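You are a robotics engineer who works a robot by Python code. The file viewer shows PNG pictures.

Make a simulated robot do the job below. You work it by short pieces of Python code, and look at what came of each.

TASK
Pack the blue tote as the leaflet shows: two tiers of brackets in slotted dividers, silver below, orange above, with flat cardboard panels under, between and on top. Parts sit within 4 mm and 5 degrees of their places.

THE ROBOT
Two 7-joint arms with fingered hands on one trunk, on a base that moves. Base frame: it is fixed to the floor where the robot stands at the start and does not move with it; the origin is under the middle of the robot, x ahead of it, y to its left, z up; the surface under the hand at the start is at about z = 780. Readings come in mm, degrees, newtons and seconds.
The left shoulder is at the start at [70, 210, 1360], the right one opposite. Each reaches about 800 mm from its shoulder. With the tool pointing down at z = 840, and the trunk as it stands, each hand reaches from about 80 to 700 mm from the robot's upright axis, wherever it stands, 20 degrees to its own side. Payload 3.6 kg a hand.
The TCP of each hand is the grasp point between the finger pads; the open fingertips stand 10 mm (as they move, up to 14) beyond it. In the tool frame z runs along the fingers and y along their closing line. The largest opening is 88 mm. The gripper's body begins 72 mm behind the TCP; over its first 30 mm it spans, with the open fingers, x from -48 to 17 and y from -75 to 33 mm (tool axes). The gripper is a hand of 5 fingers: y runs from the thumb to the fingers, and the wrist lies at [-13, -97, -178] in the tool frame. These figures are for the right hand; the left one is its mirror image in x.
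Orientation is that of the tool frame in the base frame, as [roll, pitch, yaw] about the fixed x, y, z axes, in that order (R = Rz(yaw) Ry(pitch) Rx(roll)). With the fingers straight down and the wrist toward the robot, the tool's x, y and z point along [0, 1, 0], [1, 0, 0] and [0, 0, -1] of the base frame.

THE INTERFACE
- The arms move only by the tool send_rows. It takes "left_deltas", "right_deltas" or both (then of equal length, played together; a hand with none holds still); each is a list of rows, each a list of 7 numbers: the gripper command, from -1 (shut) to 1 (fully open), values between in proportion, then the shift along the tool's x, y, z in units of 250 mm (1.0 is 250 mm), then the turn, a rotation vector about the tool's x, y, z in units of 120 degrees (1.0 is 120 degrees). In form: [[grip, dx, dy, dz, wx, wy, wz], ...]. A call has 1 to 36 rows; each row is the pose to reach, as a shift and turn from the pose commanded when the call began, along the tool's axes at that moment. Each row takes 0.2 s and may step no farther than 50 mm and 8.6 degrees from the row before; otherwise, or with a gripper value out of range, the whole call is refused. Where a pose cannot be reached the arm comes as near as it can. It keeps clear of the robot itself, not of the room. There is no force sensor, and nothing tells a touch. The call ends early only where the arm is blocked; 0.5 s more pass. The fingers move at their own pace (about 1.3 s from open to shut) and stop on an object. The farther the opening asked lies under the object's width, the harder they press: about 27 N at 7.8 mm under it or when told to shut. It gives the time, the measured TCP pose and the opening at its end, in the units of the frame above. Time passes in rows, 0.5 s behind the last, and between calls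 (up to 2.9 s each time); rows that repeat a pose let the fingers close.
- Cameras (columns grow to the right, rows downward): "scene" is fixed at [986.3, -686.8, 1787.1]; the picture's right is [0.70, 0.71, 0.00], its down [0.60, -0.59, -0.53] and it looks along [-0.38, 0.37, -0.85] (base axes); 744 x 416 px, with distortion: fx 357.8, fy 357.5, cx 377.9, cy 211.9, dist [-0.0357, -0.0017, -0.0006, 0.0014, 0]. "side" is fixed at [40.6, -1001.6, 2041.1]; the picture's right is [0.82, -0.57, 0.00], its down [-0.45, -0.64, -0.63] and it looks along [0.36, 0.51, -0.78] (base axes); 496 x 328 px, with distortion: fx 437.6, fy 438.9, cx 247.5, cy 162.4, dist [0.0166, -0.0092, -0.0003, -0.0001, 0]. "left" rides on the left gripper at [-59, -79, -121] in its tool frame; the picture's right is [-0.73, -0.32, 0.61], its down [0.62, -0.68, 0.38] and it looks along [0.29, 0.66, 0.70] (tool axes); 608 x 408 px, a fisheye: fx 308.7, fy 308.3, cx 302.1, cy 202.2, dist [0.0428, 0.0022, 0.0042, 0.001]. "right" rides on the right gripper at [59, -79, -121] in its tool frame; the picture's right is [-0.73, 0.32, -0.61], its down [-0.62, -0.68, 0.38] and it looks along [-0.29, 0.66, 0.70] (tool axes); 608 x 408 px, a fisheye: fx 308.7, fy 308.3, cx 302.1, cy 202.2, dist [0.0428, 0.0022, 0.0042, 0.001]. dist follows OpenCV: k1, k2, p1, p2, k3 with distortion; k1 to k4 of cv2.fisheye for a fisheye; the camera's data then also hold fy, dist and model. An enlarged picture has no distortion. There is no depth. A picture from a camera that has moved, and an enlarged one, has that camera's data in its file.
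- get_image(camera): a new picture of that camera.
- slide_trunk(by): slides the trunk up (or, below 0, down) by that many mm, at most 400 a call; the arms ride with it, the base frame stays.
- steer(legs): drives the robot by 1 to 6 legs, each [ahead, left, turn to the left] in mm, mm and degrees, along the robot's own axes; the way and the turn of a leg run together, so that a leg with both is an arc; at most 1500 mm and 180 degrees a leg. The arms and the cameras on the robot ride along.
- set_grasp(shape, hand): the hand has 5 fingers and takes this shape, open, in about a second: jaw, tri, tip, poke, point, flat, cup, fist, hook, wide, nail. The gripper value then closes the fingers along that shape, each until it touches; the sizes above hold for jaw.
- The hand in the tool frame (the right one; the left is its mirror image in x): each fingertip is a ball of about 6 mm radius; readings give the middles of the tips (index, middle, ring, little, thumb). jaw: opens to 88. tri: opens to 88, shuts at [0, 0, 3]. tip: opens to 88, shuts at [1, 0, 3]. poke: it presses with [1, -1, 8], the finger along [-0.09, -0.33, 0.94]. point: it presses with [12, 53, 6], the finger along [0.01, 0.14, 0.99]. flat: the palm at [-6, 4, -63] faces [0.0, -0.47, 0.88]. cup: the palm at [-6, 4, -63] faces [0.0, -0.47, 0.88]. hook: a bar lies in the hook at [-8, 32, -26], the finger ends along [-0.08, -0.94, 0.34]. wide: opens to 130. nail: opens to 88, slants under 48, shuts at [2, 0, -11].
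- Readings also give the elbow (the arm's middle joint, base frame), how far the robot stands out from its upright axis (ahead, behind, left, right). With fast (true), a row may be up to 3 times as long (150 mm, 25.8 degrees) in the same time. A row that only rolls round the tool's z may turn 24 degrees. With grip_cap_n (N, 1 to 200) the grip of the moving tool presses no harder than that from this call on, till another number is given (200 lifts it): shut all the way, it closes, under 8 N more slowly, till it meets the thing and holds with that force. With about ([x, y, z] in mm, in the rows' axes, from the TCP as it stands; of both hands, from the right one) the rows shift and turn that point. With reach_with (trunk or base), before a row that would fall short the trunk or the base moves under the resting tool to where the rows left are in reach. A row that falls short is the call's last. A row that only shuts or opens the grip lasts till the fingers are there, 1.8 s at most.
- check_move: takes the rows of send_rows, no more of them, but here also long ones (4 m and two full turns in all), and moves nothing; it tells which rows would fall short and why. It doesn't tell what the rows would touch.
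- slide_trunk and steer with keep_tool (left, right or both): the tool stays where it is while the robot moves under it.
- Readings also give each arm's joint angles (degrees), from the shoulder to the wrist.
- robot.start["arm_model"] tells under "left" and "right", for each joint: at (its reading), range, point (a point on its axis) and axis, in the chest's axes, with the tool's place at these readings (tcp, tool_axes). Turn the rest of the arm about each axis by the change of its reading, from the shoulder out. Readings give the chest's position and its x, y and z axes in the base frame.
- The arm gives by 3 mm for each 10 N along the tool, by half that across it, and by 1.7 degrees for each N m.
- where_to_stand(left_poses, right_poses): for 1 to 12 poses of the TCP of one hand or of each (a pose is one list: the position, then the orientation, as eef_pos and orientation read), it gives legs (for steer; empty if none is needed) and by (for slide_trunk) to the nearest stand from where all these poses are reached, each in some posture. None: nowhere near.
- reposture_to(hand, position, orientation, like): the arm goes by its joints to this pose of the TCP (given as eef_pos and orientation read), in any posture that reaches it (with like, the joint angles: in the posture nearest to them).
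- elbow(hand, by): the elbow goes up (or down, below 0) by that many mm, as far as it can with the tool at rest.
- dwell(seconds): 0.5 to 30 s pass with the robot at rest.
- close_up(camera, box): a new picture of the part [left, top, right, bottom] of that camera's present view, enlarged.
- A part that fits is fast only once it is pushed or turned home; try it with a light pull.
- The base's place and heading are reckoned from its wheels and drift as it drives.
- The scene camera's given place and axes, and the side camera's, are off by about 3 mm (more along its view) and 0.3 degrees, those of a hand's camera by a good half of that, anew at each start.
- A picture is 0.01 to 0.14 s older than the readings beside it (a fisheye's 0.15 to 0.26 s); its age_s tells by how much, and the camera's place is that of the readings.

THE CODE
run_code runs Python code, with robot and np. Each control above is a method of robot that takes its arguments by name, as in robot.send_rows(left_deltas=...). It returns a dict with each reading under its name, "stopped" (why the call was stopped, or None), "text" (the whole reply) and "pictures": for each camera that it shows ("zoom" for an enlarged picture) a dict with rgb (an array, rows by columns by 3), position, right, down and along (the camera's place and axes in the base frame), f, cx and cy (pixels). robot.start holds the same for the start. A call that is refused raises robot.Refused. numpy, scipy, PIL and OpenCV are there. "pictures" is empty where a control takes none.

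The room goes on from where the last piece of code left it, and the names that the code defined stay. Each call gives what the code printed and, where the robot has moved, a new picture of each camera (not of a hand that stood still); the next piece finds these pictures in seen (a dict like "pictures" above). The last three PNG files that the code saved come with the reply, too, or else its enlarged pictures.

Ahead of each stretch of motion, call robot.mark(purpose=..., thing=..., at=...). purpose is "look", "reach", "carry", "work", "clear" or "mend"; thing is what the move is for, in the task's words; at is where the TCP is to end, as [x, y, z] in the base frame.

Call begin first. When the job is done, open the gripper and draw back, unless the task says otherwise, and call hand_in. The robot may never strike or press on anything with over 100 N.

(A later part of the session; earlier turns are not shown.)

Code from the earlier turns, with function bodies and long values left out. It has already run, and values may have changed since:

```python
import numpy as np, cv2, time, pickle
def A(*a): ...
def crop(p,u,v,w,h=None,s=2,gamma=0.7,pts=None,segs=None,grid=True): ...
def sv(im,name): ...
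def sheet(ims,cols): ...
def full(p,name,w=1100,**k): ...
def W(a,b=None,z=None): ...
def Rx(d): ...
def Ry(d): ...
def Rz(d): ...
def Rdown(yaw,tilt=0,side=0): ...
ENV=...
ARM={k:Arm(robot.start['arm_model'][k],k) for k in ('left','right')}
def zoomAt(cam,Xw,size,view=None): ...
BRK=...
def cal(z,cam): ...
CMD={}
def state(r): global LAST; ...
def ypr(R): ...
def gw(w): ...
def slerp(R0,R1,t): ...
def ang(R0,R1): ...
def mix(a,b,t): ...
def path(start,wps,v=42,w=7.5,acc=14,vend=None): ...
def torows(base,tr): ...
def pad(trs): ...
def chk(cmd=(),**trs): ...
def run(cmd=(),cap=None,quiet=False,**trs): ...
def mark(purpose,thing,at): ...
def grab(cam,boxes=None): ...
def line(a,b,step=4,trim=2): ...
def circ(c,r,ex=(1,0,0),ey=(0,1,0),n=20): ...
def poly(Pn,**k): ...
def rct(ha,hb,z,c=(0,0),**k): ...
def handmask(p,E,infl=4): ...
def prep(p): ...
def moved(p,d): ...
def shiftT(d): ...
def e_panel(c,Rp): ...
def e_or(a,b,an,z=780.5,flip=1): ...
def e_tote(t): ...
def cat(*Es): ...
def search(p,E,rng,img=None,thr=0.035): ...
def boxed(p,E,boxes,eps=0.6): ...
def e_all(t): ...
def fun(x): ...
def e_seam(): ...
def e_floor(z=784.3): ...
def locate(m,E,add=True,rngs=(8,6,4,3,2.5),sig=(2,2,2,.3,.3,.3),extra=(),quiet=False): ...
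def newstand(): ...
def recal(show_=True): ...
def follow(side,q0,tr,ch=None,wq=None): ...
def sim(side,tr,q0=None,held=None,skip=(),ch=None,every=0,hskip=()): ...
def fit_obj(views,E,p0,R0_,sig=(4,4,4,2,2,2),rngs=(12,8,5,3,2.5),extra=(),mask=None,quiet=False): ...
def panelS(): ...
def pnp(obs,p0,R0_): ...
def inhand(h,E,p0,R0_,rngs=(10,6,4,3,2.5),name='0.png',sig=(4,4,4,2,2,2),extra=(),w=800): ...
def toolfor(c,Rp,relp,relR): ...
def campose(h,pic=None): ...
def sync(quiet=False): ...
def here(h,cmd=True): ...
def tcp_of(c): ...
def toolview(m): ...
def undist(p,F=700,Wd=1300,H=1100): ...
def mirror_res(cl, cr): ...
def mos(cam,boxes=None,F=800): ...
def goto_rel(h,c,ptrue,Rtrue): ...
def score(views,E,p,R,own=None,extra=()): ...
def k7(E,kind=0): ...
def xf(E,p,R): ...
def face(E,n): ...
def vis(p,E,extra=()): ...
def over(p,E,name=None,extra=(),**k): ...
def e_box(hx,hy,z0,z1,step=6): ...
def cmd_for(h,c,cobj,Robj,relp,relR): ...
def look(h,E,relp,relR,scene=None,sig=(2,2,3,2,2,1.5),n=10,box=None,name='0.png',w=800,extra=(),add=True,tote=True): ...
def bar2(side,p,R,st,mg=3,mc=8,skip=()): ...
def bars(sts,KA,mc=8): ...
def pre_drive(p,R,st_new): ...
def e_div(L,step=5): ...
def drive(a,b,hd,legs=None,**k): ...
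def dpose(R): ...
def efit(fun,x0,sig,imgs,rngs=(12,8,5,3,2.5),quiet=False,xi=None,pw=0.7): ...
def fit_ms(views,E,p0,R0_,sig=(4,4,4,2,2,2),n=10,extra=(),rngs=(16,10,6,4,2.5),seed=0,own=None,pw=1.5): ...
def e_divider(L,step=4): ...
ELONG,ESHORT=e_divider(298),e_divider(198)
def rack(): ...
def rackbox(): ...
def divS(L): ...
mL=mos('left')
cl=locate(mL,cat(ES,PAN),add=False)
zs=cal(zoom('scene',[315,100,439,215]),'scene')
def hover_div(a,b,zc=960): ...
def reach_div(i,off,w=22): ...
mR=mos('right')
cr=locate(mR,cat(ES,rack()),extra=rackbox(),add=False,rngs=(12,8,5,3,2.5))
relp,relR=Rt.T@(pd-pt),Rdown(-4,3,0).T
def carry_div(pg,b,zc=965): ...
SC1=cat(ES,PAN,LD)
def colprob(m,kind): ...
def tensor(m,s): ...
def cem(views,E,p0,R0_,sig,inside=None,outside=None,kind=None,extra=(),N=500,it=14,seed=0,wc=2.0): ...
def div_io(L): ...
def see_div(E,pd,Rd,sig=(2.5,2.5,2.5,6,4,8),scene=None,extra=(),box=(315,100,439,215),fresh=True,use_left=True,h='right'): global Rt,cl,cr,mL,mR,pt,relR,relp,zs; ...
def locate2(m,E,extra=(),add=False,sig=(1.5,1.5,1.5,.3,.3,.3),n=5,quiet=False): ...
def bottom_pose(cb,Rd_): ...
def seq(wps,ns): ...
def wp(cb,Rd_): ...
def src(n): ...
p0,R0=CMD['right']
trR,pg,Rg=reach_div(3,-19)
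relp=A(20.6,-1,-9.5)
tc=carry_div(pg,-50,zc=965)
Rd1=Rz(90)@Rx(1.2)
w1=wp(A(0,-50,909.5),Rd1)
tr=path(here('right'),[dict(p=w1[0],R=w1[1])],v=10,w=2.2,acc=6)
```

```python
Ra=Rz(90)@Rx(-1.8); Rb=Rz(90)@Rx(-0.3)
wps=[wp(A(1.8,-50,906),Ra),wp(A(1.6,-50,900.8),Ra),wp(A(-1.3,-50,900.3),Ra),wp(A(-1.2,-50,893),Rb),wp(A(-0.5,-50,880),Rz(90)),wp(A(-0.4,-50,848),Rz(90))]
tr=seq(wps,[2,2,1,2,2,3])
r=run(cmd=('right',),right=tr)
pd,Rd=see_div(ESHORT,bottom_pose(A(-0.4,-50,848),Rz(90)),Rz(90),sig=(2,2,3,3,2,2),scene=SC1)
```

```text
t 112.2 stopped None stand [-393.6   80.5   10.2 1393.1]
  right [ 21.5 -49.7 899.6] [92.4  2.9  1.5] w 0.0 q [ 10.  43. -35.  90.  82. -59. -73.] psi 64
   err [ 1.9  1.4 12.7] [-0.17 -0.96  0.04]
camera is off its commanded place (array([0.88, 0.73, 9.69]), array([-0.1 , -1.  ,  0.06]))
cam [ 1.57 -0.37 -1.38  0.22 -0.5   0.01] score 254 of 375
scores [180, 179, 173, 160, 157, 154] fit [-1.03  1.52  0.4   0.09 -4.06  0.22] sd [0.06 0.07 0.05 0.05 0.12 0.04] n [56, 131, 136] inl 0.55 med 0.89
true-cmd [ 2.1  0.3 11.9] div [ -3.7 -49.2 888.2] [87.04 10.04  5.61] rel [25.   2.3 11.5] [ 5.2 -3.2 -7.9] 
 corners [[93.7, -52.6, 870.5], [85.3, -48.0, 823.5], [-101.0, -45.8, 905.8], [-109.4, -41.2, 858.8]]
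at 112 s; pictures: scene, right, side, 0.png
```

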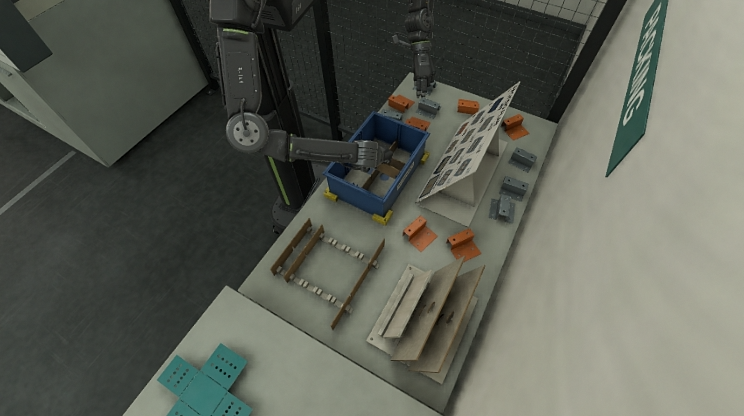

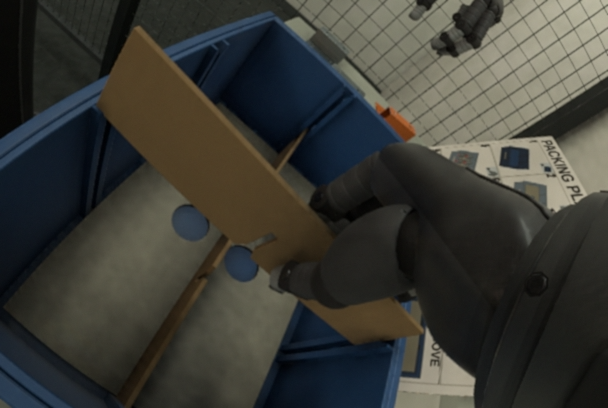

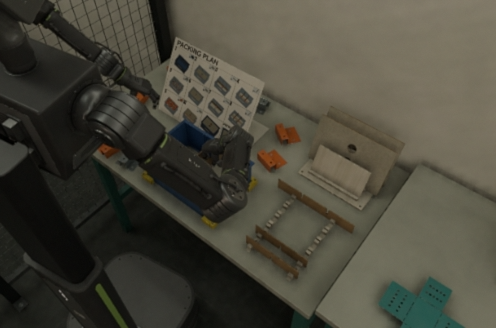

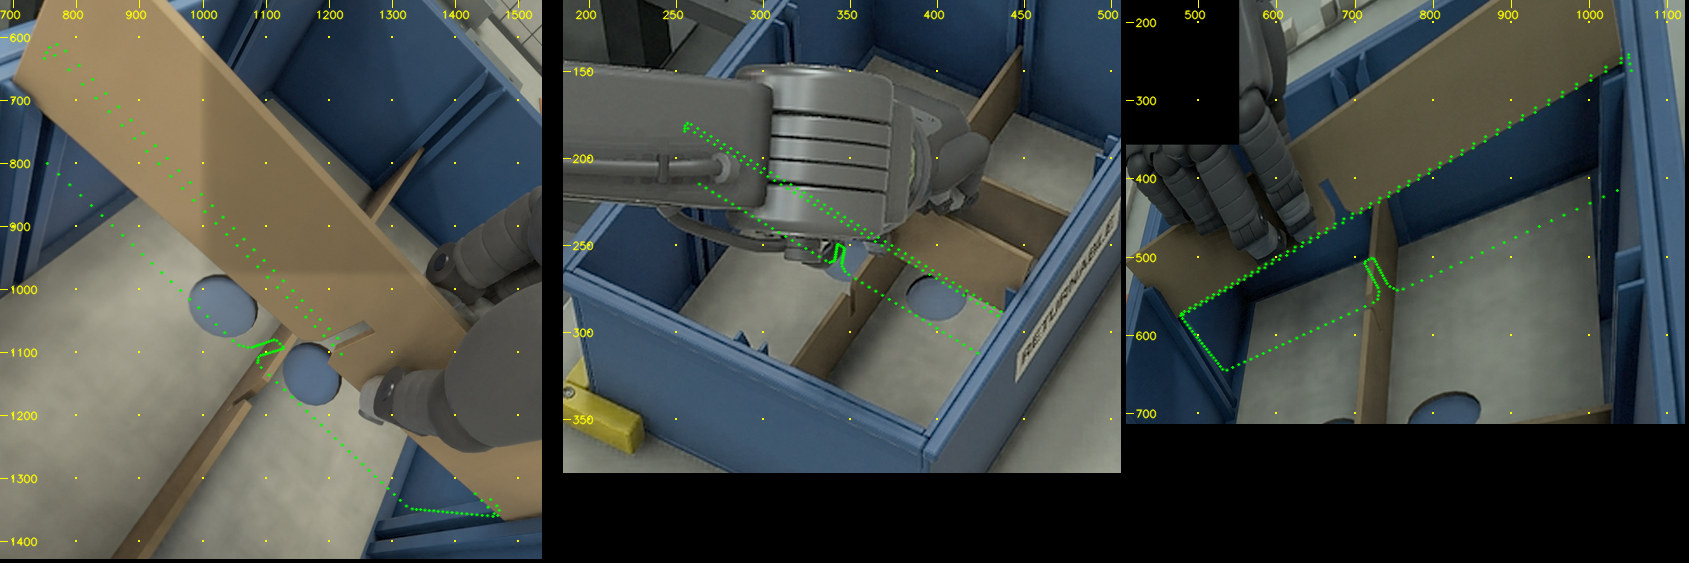

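```python
full(mR,'0.png',w=1100); full(mL,'1.png',w=1100); full(zs,'2.png',w=1000)
```

```text
at 112 s; pictures: 0.png, 1.png, 2.png
```

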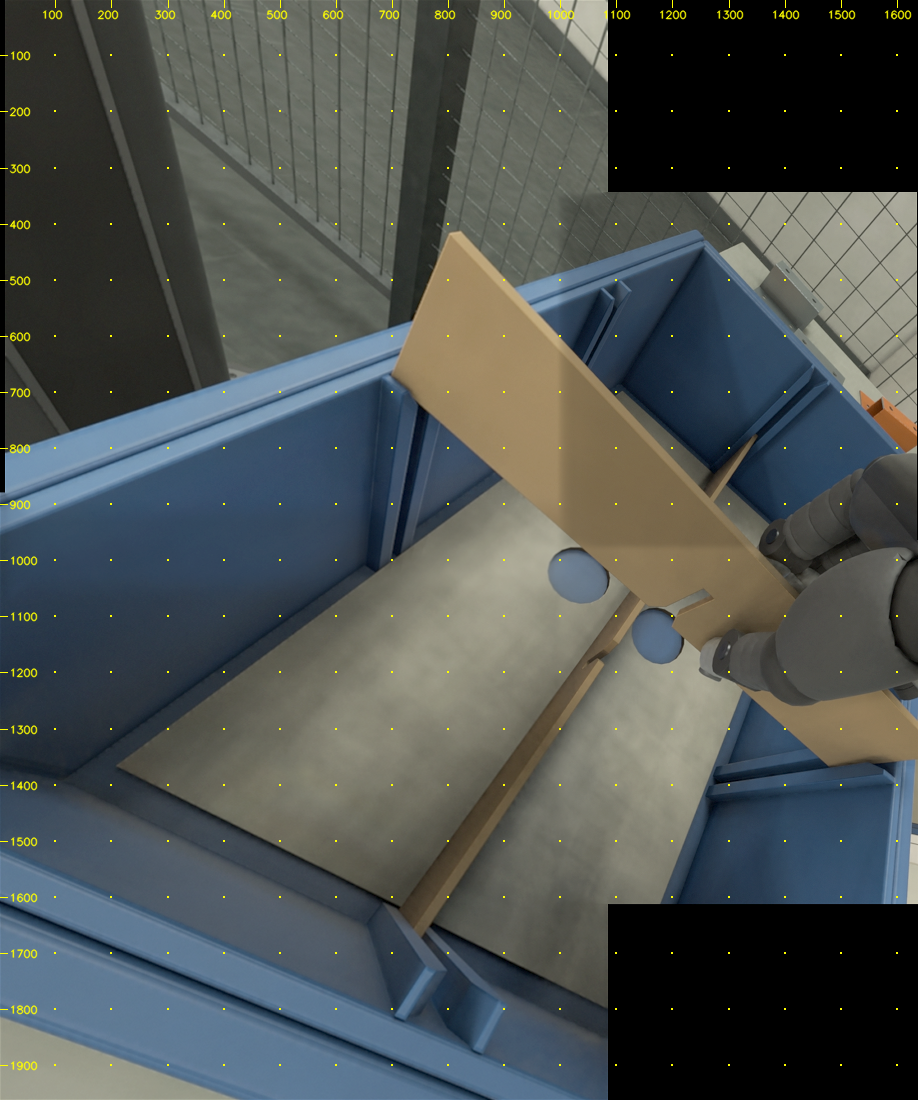

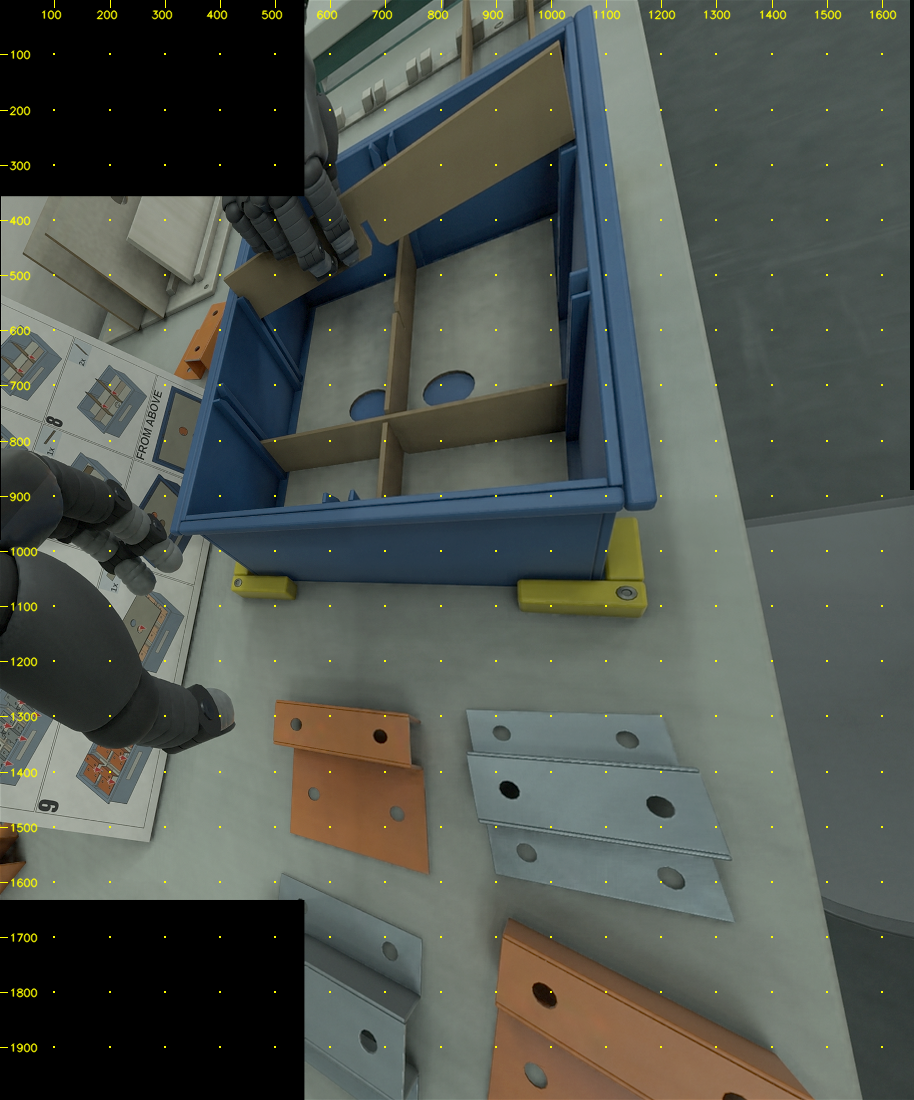

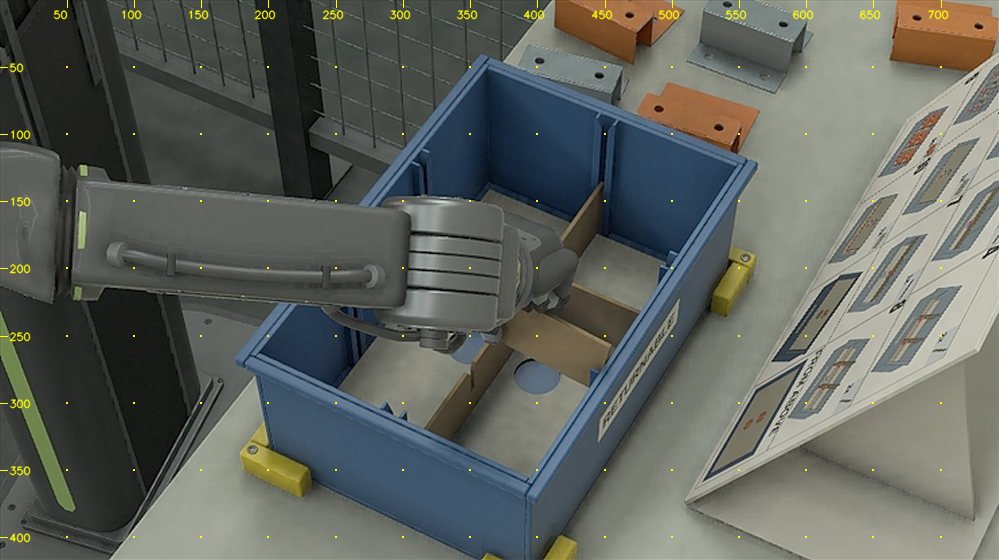

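```python
obs=[(cr,(-1.5,99,0),(806,420)),(cr,(-1.5,99,-48),(702,668)),(cr,(-1.5,0,-24),(1266,1058)),(cl,(1.5,99,0),(1012,76)),(cl,(1.5,99,-48),(1045,247)),(cl,(1.5,0,-24),(660,403)),(cl,(1.5,-99,0),(408,503))]
pd,Rd=pnp(obs,A(0,-50,930),Rz(90)@Rx(8))
print(pd.round(1),dpose(Rd))
pd,Rd=fit_ms([(cr,mR),(cl,mL)],ESHORT,pd,Rd,sig=(1.5,1.5,1.5,1,1.5,1),n=6,rngs=(10,6,4,2.5),pw=1)
pt,Rt=tcp_of(cr); relp,relR=Rt.T@(pd-pt),Rt.T@Rd
print(pt.round(1),CMD['right'][0].round(1),pd.round(1),dpose(Rd),relp.round(1),ypr(relR.T).round(1),[(pd+Rd@A(0,y,z)).round(1).tolist() for y in (-99,99) for z in (0,-48)])
sv(sheet([over(c,xf(ESHORT,pd,Rd),w=800,mg=70) for c in (cr,cl)],2),'0.png')
zn=zoomAt('right',W(-98,-50,898),50); zn2=zoomAt('left',W(-98,-50,898),50); zf=zoomAt('right',W(98,-50,890),70); zf2=zoomAt('left',W(98,-50,890),70)
sv(sheet([cv2.resize((255*(z['rgb']/255.)**0.6).astype(np.uint8),(500,500),interpolation=cv2.INTER_CUBIC) for z in (zn,zn2,zf,zf2)],2),'1.png')
print(LAST['right_fingertips'])
```

```text
pnp [-0. -2.  2.  3. -7. -3. -2. -0. -5. -1. -2. -2. -2.  1.]
[  5.2 -52.  933.6] [91.27  8.27 -2.39]
scores [205, 205, 205, 204, 185, 156] fit [ 0.83  0.48 -0.87 -0.06  1.46  0.13] sd [0.05 0.04 0.03 0.03 0.07 0.03] n [127, 191] inl 0.67 med 0.65
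[ 21.8 -50.8 898.7] [ 19.7 -51.1 886.8] [  4.6 -51.2 932.8] [91.61  8.17 -3.86] [ 18.3   2.1 -33.5] [ 2.1  6.2 -6.5] [[102.5, -49.3, 918.6], [95.7, -52.5, 871.2], [-93.4, -53.0, 947.0], [-100.2, -56.2, 899.6]]
[[8.0, 4.6, 2.9], [-7.6, 4.5, 1.3], [-22.7, -3.0, -56.2], [-31.8, -4.9, -58.2], [0.4, -7.8, 3.3]]
at 112 s; pictures: 0.png, 1.png
```

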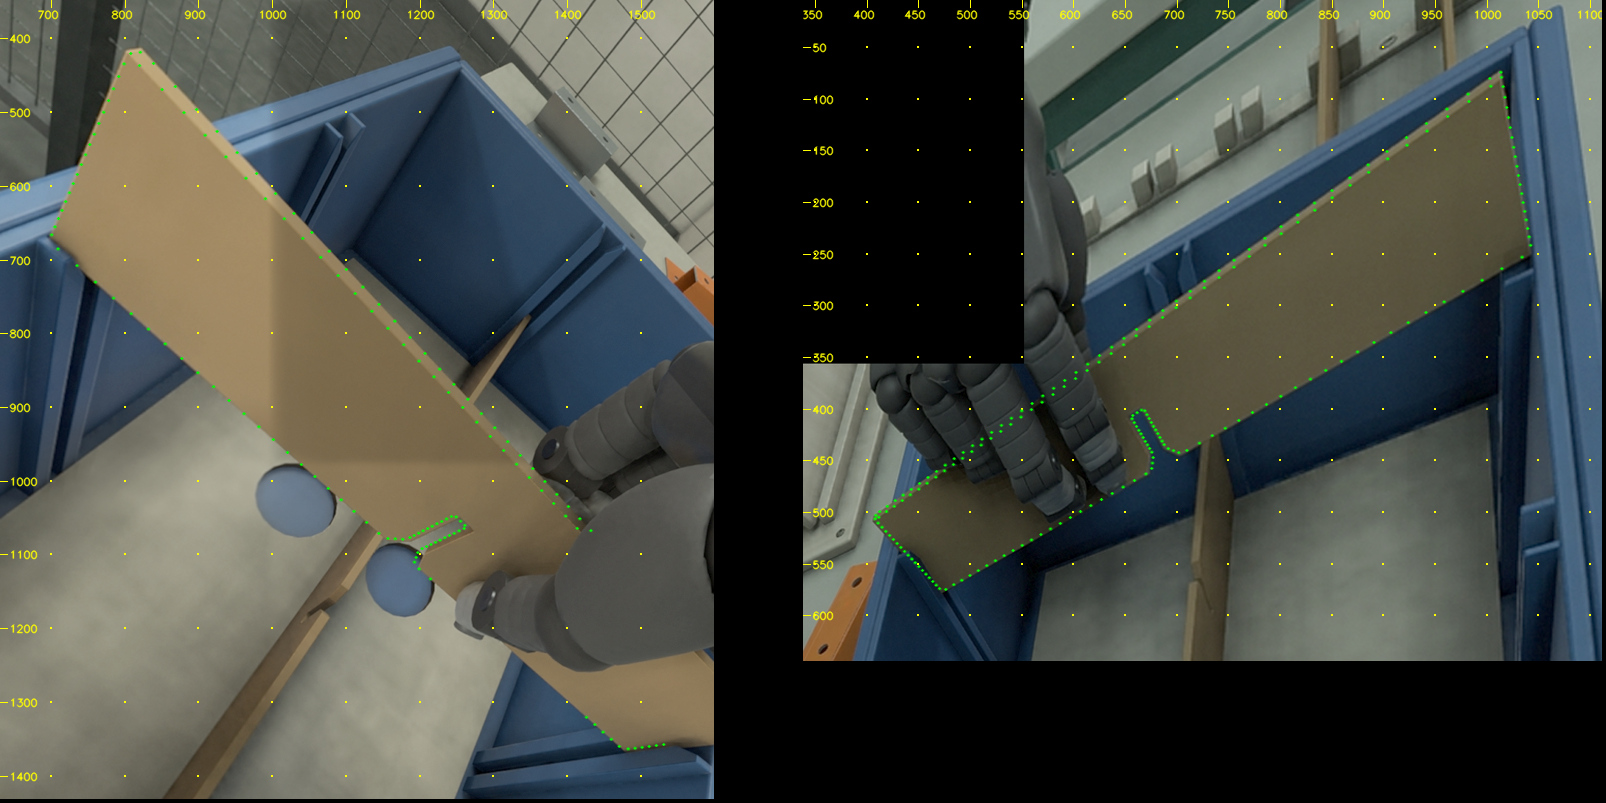

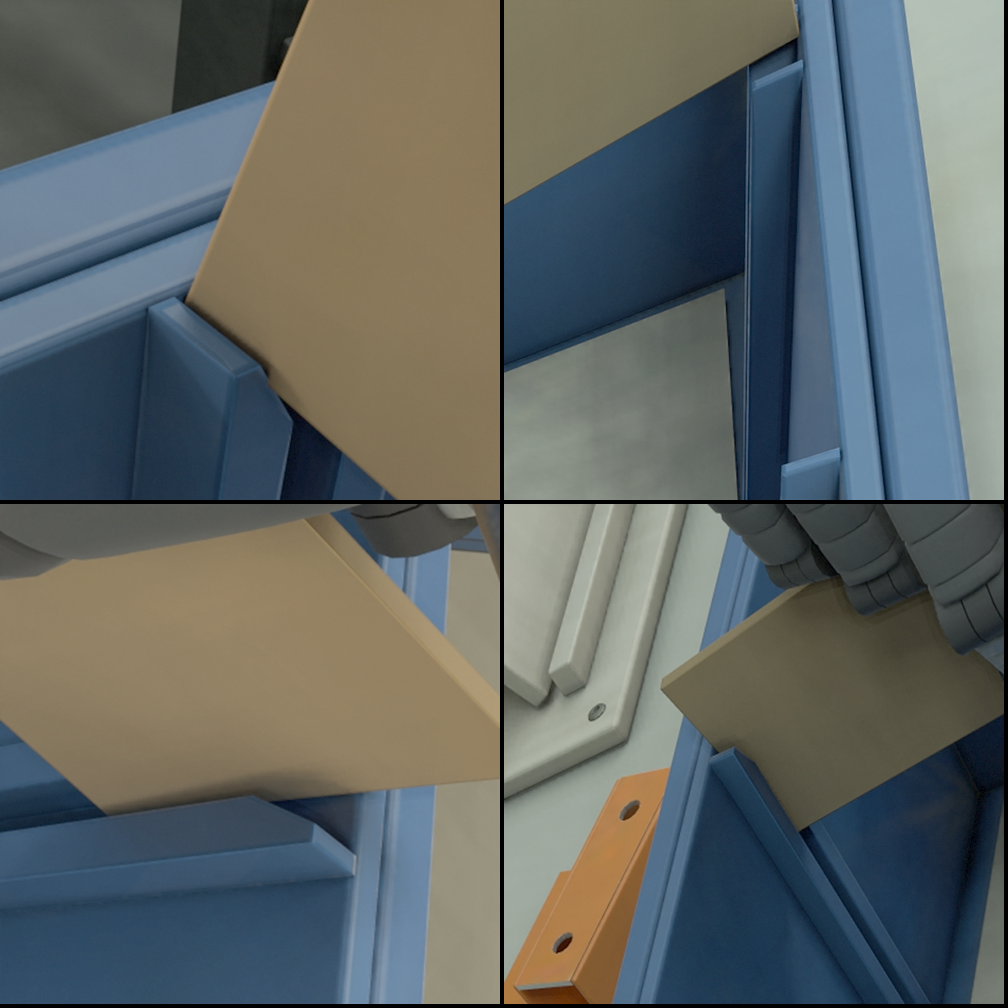

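```python
OFF=A(0.8,1.8,-1.0)
def wpf(cb,Rd_,off=None):
    p,R=toolfor(bottom_pose(cb,Rd_),Rd_,relp,relR); return p-(OFF if off is None else off),R
relR_=relR.copy()
print('rel now',ypr(relR.T))
p0,R0=CMD['right']
w0=(p0+A(0.3,-0.5,13.5),R0)
# keep the hand's tilt about the divider's length; only roll and yaw are put right
relR=Rdown(2.1,3.5,-6.5).T if False else relR
Rd1=Rz(90)@Rx(2.0)@Ry(-1.5)
w1=wpf(A(0.6,-50.3,900.5),Rd1)
print(w0[0].round(1),w1[0].round(1),ypr(w1[1]).round(1))
mark('mend','short divider',w1[0])
tr=seq([w0,w1],[2,5])
r=run(cmd=('right',),right=tr)
pd,Rd=see_div(ESHORT,bottom_pose(A(0.6,-50.3,900.5),Rd1),Rd1,sig=(2,2,3,4,3,3),scene=SC1)
```

```text
rel now [ 2.05  6.23 -6.54]
[ 20.  -51.6 900.3] [ 22.3 -50.4 917.6] [91.8  7.8 -4.6]
t 114.0 stopped None stand [-393.5   80.6   10.2 1393.7]
  right [ 21.9 -51.3 917.7] [91.9  8.  -4.3] w 0.0 q [  3.  47. -30.  96.  86. -53. -77.] psi 67
   err [-0.4 -0.8  0.1] [0.18 0.24 0.11]
cam [ 2.62  1.84  2.25  0.35 -0.95  0.55] score 296 of 445
scores [339, 339, 337, 322, 298, 264] fit [-0.19 -0.32 -0.13  0.22 -0.14 -0.52] sd [0.04 0.03 0.03 0.03 0.07 0.03] n [130, 170, 199] inl 0.68 med 0.59
true-cmd [ 1.2  1.2 -1.8] div [  4.  -51.8 943.4] [89.45  4.7   3.81] rel [ 17.8   1.8 -28.8] [ 2.8  3.6 -8.1] 
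 corners [[102.7, -52.2, 935.2], [98.7, -49.0, 887.5], [-94.6, -51.4, 951.5], [-98.6, -48.2, 903.8]]
at 114 s; pictures: scene, right, side, 0.png
```

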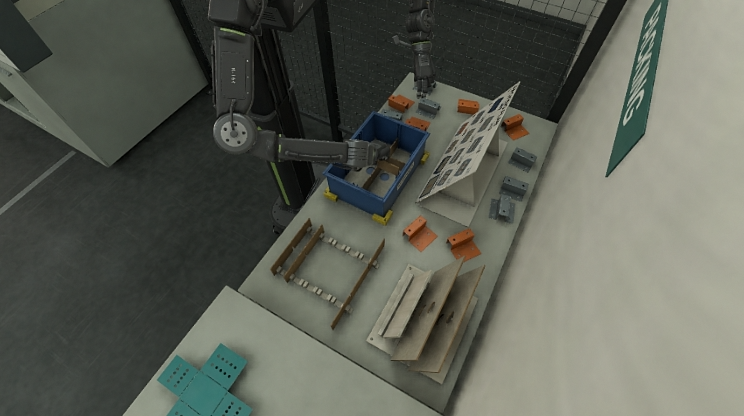

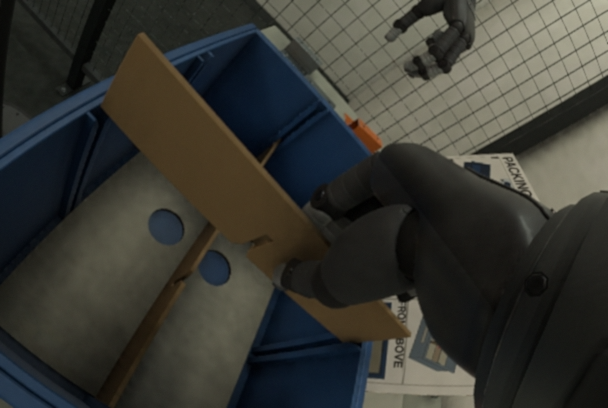

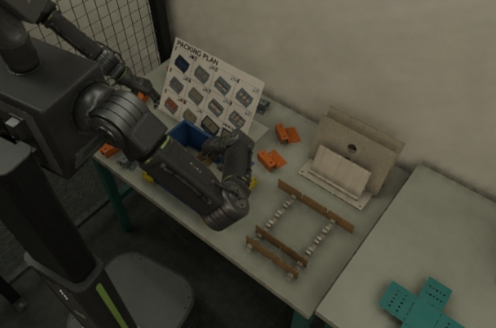

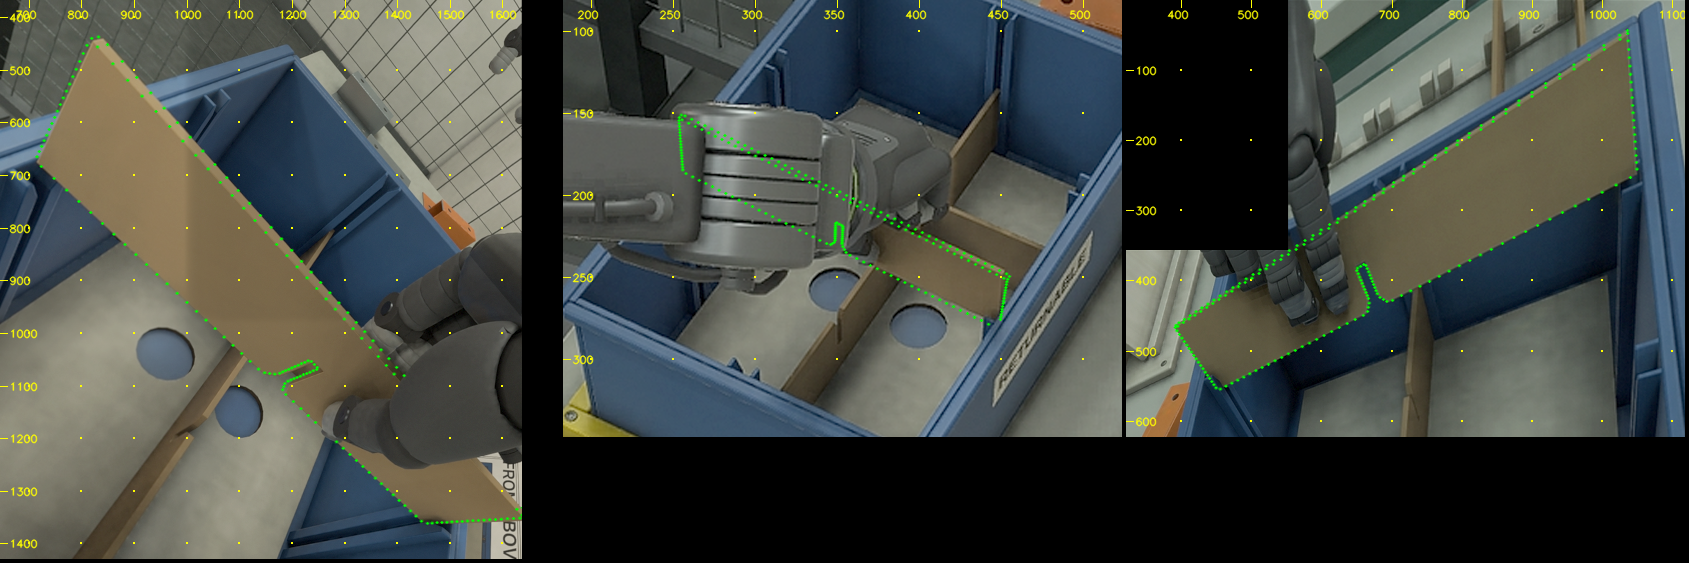

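```python
def corner_check(X,size=44,marks=()):
    ims=[]
    for cam,c in (('right',cr),('left',cl)):
        z=zoomAt(cam,W(X),size); q=dict(c); q.update(rgb=z['rgb'],f=z['f'],cx=z['cx'],cy=z['cy']); H,Wd=z['rgb'].shape[:2]
        ims.append(crop(q,Wd/2,H/2,Wd,H,s=600/Wd,gamma=0.6,pts=list(marks),grid=False))
    return sheet(ims,2)
sv(corner_check(A(-98,-50,900),44,[A(-100,-50,899),A(-94,-54.5,899),A(-94,-45.5,899),pd+Rd@A(-1.5,99,-48),pd+Rd@A(1.5,99,-48)]),'0.png')
```

```text
at 114 s; pictures: 0.png
```

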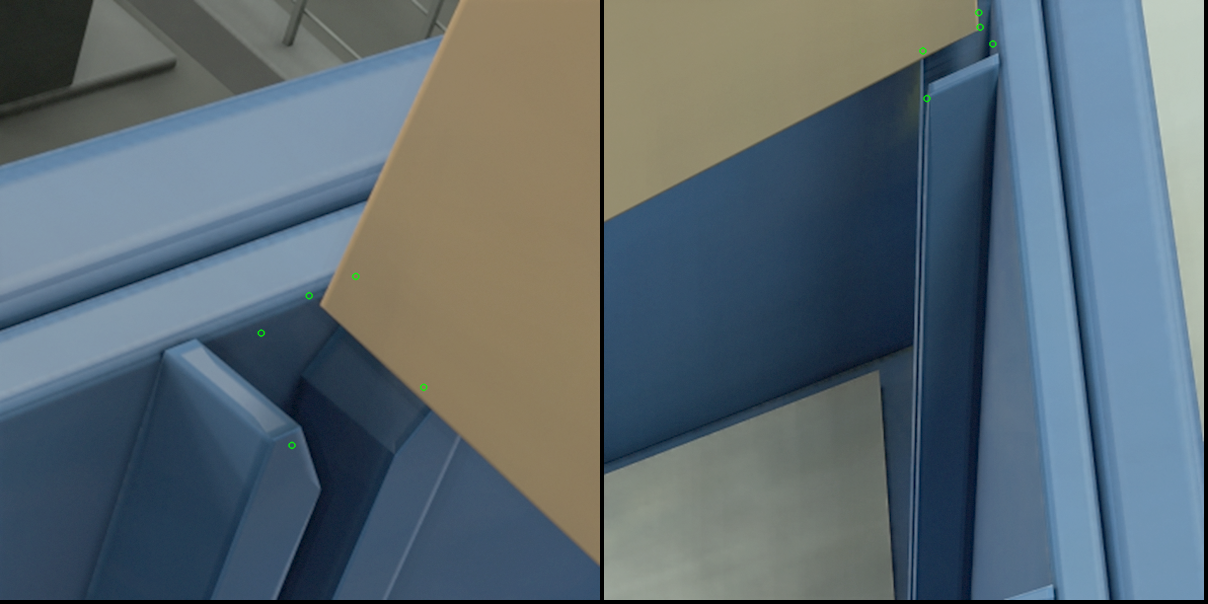

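```python
print(dpose(Rz(90)@Rx(0.5)@Ry(2)),dpose(Rz(90)@Rx(0.5)@Ry(-2)))
sgn=1 if dpose(Rz(90)@Ry(2))[2]>0 else -1
Rd1=Rz(89.8)@Rx(0.6)@Ry(sgn*2.5); Rd2=Rz(90)@Rx(0)@Ry(sgn*1.5)
w1=wp(A(0.6,-49.2,888.5),Rd1); w2=wp(A(0.2,-49.6,880),Rd2)
print(CMD['right'][0].round(1),w1[0].round(1),ypr(w1[1]).round(1),w2[0].round(1),ypr(w2[1]).round(1))
tr=seq([w1,w2],[4,2])
r=run(cmd=('right',),right=tr)
pd,Rd=see_div(ESHORT,bottom_pose(A(0.2,-49.6,880),Rd2),Rd2,sig=(2,2,3,4,3,3),scene=SC1)
```

```text
[90.02  0.5  -2.  ] [89.98  0.5   2.  ]
[ 22.3 -50.4 917.6] [ 21.3 -50.6 912.1] [92.4  6.4 -8.7] [ 20.7 -50.5 903.8] [92.6  5.3 -9.2]
t 115.6 stopped None stand [-393.5   80.6   10.2 1393.7]
  right [ 20.9 -52.  903.5] [92.8  5.1 -9. ] w 0.0 q [  2.  46. -31.  97.  80. -48. -77.] psi 67
   err [ 0.2 -1.5 -0.3] [-0.2   0.2   0.14]
cam [ 3.71 -0.16  1.01  0.27 -0.55  0.08] score 313 of 460
scores [314, 311, 310, 249, 233, 230] fit [ 0.61  0.03  0.48 -0.2  -0.11  0.45] sd [0.05 0.04 0.04 0.03 0.11 0.03] n [100, 152, 203] inl 0.75 med 0.53
true-cmd [1.1 2.  1.3] div [ -0.2 -53.4 930.1] [90.54 -1.09  4.53] rel [ 18.1  -1.5 -28.3] [ 2.4  0.7 -7.4] 
 corners [[98.8, -52.6, 932.0], [99.7, -48.8, 884.2], [-99.2, -54.2, 928.1], [-98.2, -50.4, 880.3]]
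at 116 s; pictures: scene, right, side, 0.png
```

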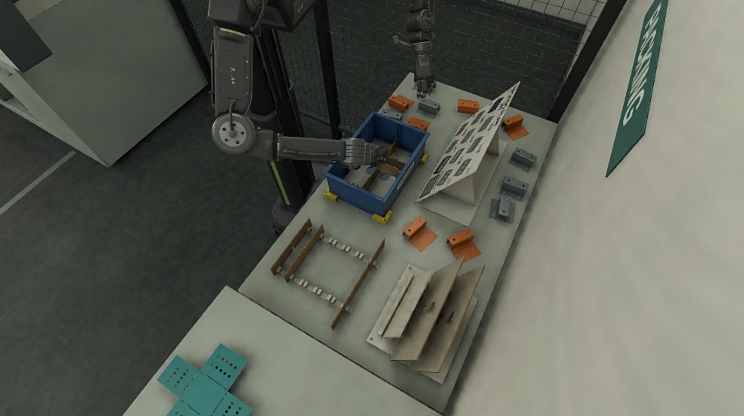

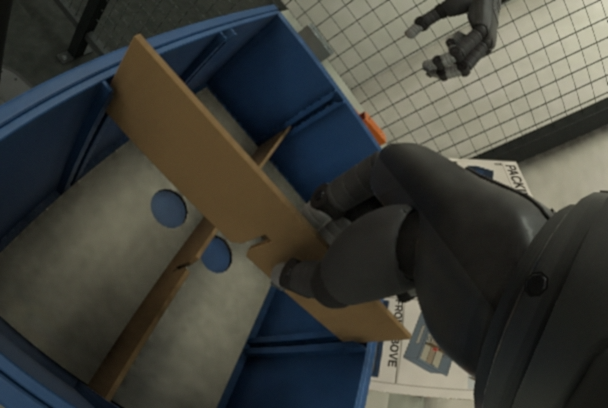

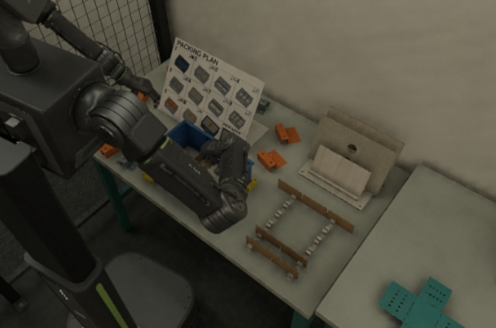

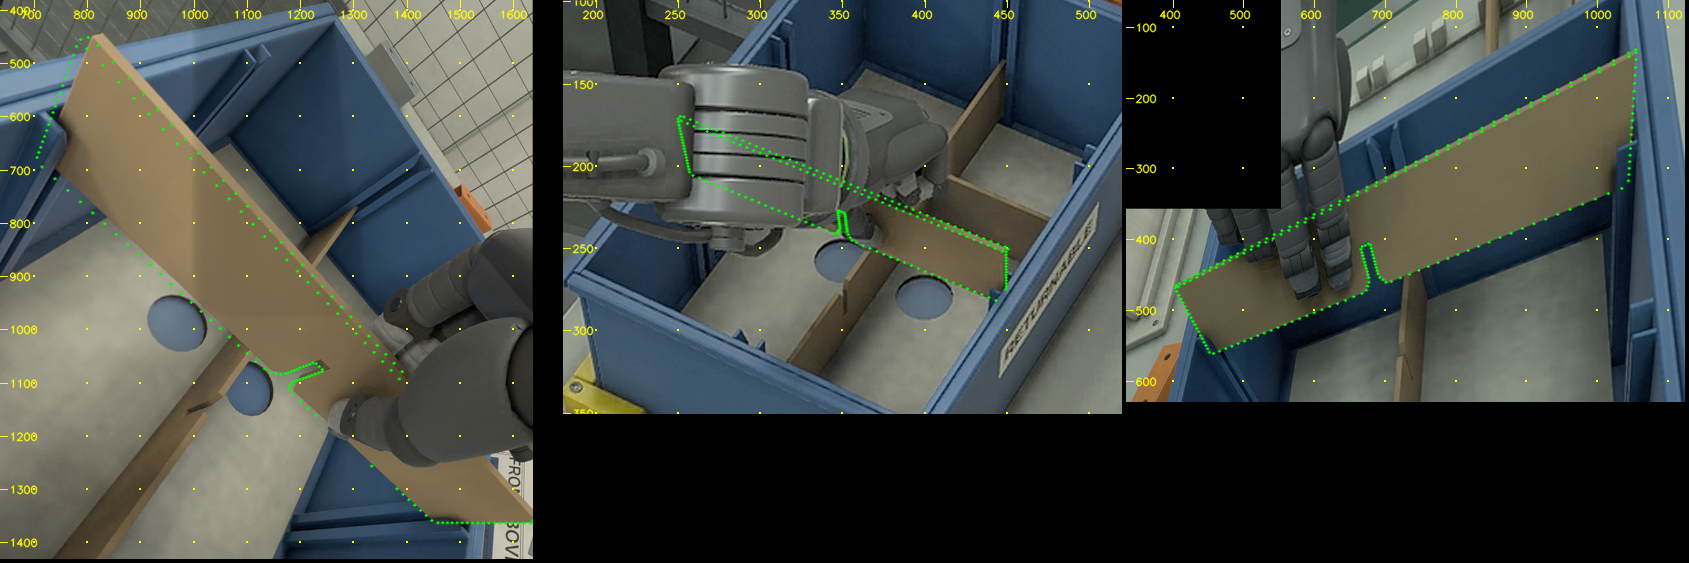

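```python
p0,R0=CMD['right']
for Rt_ in (R0,Rdown(92,4,-8.2),Rdown(91,0,-8.2)):
    tr=[(p0+A(-0.3,0,-d),slerp(R0,Rt_,min(1,d/40)),-1) for d in range(5,101,5)]
    sim('right',[(p+A(1,1.5,0),R,g) for p,R,g in tr][-8:],every=1)
print(LAST['right_fingertips'])
print([ (p0+A(1,1.5,-95)+R0@A(*f)).round(1).tolist() for f in LAST['right_fingertips']])
```

```text
right 8 rows arm (9.9, 'toteR')@7 self (158.9, 'chest')@7 hand (-3.4, 'toteR')@7 held - short 0.1 psi [62, 62, 62, 61, 61, 61, 60, 60] end [   5.   33.  -34.   72.   86.  -46. -100.]
    0 [ 21. -49. 839.] ((44.6, 'toteR'), (171.3, 'chest'), (8.3, 'L1'), (999, '')) [  4.  38. -33.  82.  84. -46. -91.]
    1 [ 21. -49. 834.] ((39.6, 'toteR'), (169.7, 'chest'), (6.8, 'L1'), (999, '')) [  4.  37. -34.  80.  84. -46. -92.]
    2 [ 21. -49. 829.] ((34.7, 'toteR'), (168.0, 'chest'), (5.2, 'L1'), (999, '')) [  4.  37. -34.  79.  84. -46. -93.]
    3 [ 21. -49. 824.] ((29.7, 'toteR'), (166.2, 'chest'), (3.6, 'L1'), (999, '')) [  4.  36. -34.  77.  85. -46. -95.]
    4 [ 21. -49. 819.] ((24.7, 'toteR'), (164.4, 'chest'), (2.1, 'L1'), (999, '')) [  4.  35. -34.  76.  85. -46. -96.]
    5 [ 21. -49. 814.] ((19.8, 'toteR'), (162.6, 'chest'), (0.7, 'L1'), (999, '')) [  5.  35. -34.  75.  85. -46. -97.]
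    6 [ 21. -49. 809.] ((14.8, 'toteR'), (160.8, 'chest'), (-0.7, 'L1'), (999, '')) [  5.  34. -34.  73.  86. -46. -98.]
    7 [ 21. -49. 804.] ((9.9, 'toteR'), (158.9, 'chest'), (-3.4, 'toteR'), (999, '')) [   5.   33.  -34.   72.   86.  -46. -100.]
right 8 rows arm (12.4, 'toteR')@7 self (159.4, 'chest')@7 hand (-1.0, 'L1')@7 held - short 0.1 psi [62, 62, 62, 61, 61, 61, 60, 60] end [  6.  34. -34.  72.  84. -46. -96.]
    0 [ 21. -49. 839.] ((47.4, 'toteR'), (171.6, 'chest'), (8.3, 'L1'), (999, '')) [  4.  38. -34.  82.  81. -46. -88.]
    1 [ 21. -49. 834.] ((42.4, 'toteR'), (170.0, 'chest'), (7.0, 'L1'), (999, '')) [  4.  38. -34.  81.  82. -46. -89.]
    2 [ 21. -49. 829.] ((37.4, 'toteR'), (168.3, 'chest'), (5.5, 'L1'), (999, '')) [  5.  37. -34.  79.  82. -46. -90.]
    3 [ 21. -49. 824.] ((32.3, 'toteR'), (166.6, 'chest'), (4.0, 'L1'), (999, '')) [  5.  36. -34.  78.  82. -46. -91.]
    4 [ 21. -49. 819.] ((27.3, 'toteR'), (164.9, 'chest'), (2.5, 'L1'), (999, '')) [  5.  36. -34.  77.  83. -46. -92.]
    5 [ 21. -49. 814.] ((22.3, 'toteR'), (163.1, 'chest'), (1.2, 'L1'), (999, '')) [  5.  35. -34.  75.  83. -46. -94.]
    6 [ 21. -49. 809.] ((17.3, 'toteR'), (161.3, 'chest'), (-0.0, 'L1'), (999, '')) [  5.  34. -34.  74.  84. -46. -95.]
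    7 [ 21. -49. 804.] ((12.4, 'toteR'), (159.4, 'chest'), (-1.0, 'L1'), (999, '')) [  6.  34. -34.  72.  84. -46. -96.]
right 8 rows arm (20.1, 'toteR')@7 self (161.3, 'chest')@7 hand (-1.0, 'L1')@7 held - short 0.1 psi [62, 62, 62, 61, 61, 61, 60, 60] end [  6.  34. -37.  75.  76. -44. -87.]
    0 [ 21. -49. 839.] ((55.6, 'toteR'), (172.6, 'chest'), (8.4, 'L1'), (999, '')) [  5.  39. -36.  85.  73. -46. -79.]
    1 [ 21. -49. 834.] ((50.5, 'toteR'), (171.1, 'chest'), (6.8, 'L1'), (999, '')) [  5.  38. -36.  83.  74. -46. -80.]
    2 [ 21. -49. 829.] ((45.5, 'toteR'), (169.6, 'chest'), (5.3, 'L1'), (999, '')) [  5.  37. -36.  82.  74. -45. -81.]
    3 [ 21. -49. 824.] ((40.4, 'toteR'), (168.0, 'chest'), (3.9, 'L1'), (999, '')) [  5.  37. -36.  81.  75. -45. -83.]
    4 [ 21. -49. 819.] ((35.3, 'toteR'), (166.4, 'chest'), (2.6, 'L1'), (999, '')) [  5.  36. -36.  79.  75. -45. -84.]
    5 [ 21. -49. 814.] ((30.2, 'toteR'), (164.7, 'chest'), (1.0, 'L1'), (999, '')) [  6.  36. -37.  78.  75. -44. -85.]
    6 [ 21. -49. 809.] ((25.2, 'toteR'), (163.0, 'chest'), (-0.0, 'L1'), (999, '')) [  6.  35. -37.  77.  76. -44. -86.]
    7 [ 21. -49. 804.] ((20.1, 'toteR'), (161.3, 'chest'), (-1.0, 'L1'), (999, '')) [  6.  34. -37.  75.  76. -44. -87.]
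[[6.6, 5.4, 3.0], [-6.9, 3.8, 3.0], [-21.6, -4.3, -54.7], [-30.7, -5.7, -58.2], [0.5, -7.4, 2.5]]
[[15.4, -43.5, 805.3], [28.8, -44.7, 807.3], [34.7, -58.0, 865.6], [43.1, -59.5, 870.4], [21.9, -56.1, 805.6]]
at 116 s; pictures: none, as the robot has not moved
```

```python
p0,R0=CMD['right']
Re=Rdown(91.5,2,-8.4)
tr=path(here('right'),[dict(p=p0+A(0,0,-45),R=Re,v=14,r=5),dict(p=p0+A(0,0,-92.5),v=9)],acc=6)
print(len(tr))
mark('carry','short divider',tr[-1][0])
r=run(cmd=('right',),right=tr)
mL=mos('left'); cl=locate(mL,SC1,add=False,quiet=True)
z=zoomAt('left',W(0,-30,830),170); q=dict(cl); q.update(rgb=z['rgb'],f=z['f'],cx=z['cx'],cy=z['cy'])
sv(over(q,xf(ESHORT,A(0,-50,836.3),Rz(90)),w=1000,mg=70),'0.png')
```

```text
10
t 118.0 stopped None stand [-393.5   80.6   10.2 1393.7]
  right [ 20.8 -50.7 811.7] [91.5  2.  -8.4] w 0.0 q [  5.  36. -35.  77.  80. -45. -90.] psi 62
   err [ 0.1 -0.2  0.4] [-0.02 -0.01  0.05]
at 123 s; pictures: scene, right, side, 0.png
```

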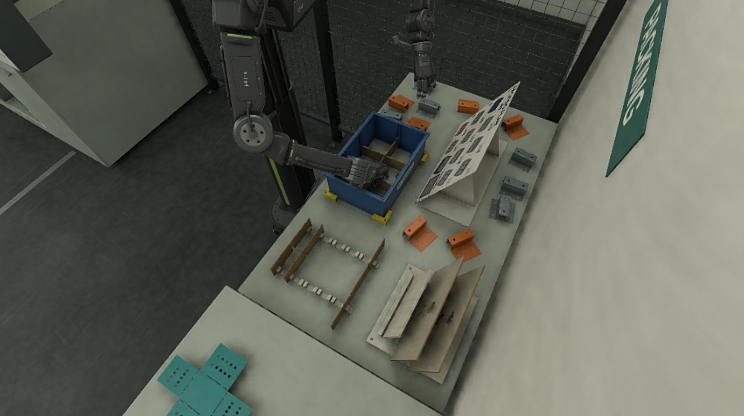

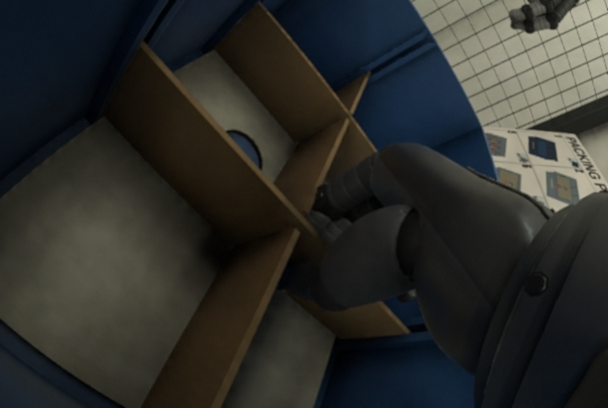

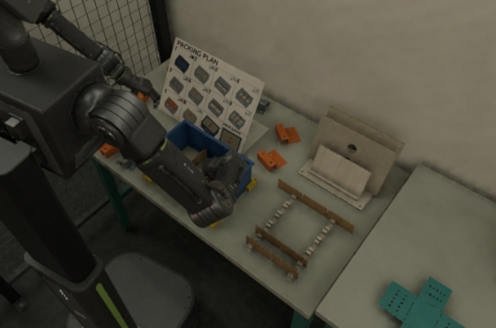

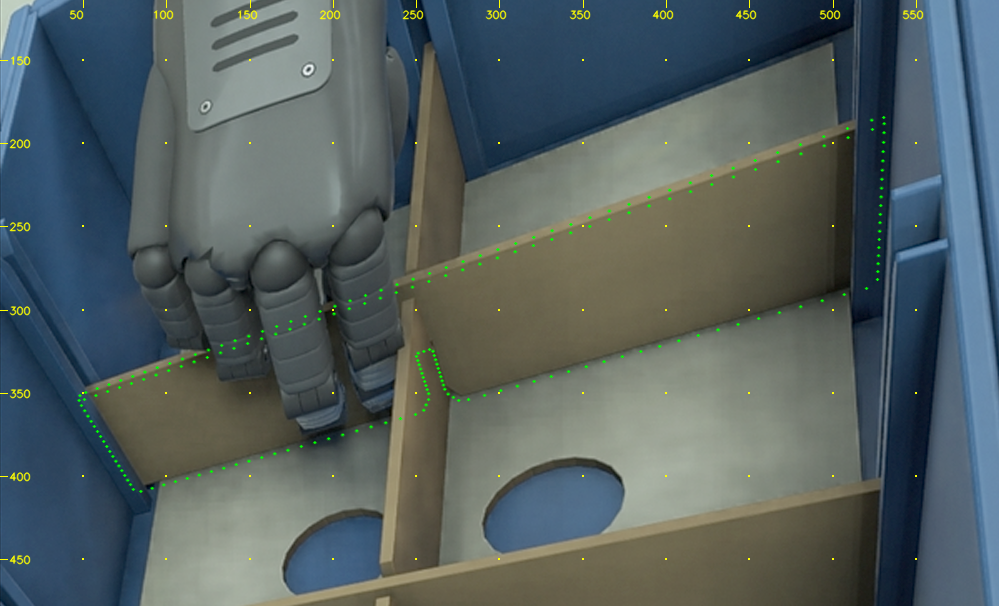

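```python
print(BRK)
def e_sil(t=1.6):
    o=[]
    for s in (-1,1):
        o+=[line((s*40,-14,34),(s*40,14,34),step=2.5), circ((s*25,0,34),4,n=14)]
        o+=[line((-40,s*40,t),(40,s*40,t),step=3)]
        for e in (-1,1):
            o+=[line((e*40,s*18,t),(e*40,s*40,t),step=2.5), circ((e*25,s*28,t),4,n=14), face(line((e*40,s*16,3),(e*40,s*16,32),step=2.5),(0,s,0))]
        o+=[face(line((-40,s*15.5,33.5),(40,s*15.5,33.5),step=3),(0,-s,0))]
    return cat(*o)
ESIL=e_sil()
def bpose(n,z=780.5): a,b,an=BRK[n][:3]; return A(a,b,z),Rz(an)
def ridgebox(p,R,wd=16): return (p+R@A(0,0,17),A(40,wd,17),R)
ims=[]
for n in ('sA','sB'):
    p,R=bpose(n); E=xf(ESIL,p,R); ims.append(over(cl,E,w=800,mg=50,extra=[ridgebox(p,R)]))
sv(sheet(ims,2),'0.png')
```

```text
{'sA': (-89.7, 263.7, 10.5), 'sB': (14, 393.4, 0.8), 'sC': (-58.9, 515.1, -2), 'sD': (432.2, 68.9, -76.6), 'sE': (437.2, 173.6, 2.2), 'sF': (427.4, 315.2, -5.6), 'oA': (209.2, -141.9, 73.1), 'oB': (350.3, -108, 54.3), 'oC': (17.5, 260.1, 6), 'oD': (-100.6, 345.3, -6), 'oE': (154.7, 460, 17.8), 'oF': (336.4, 467.2, 59.1)}
at 123 s; pictures: 0.png
```

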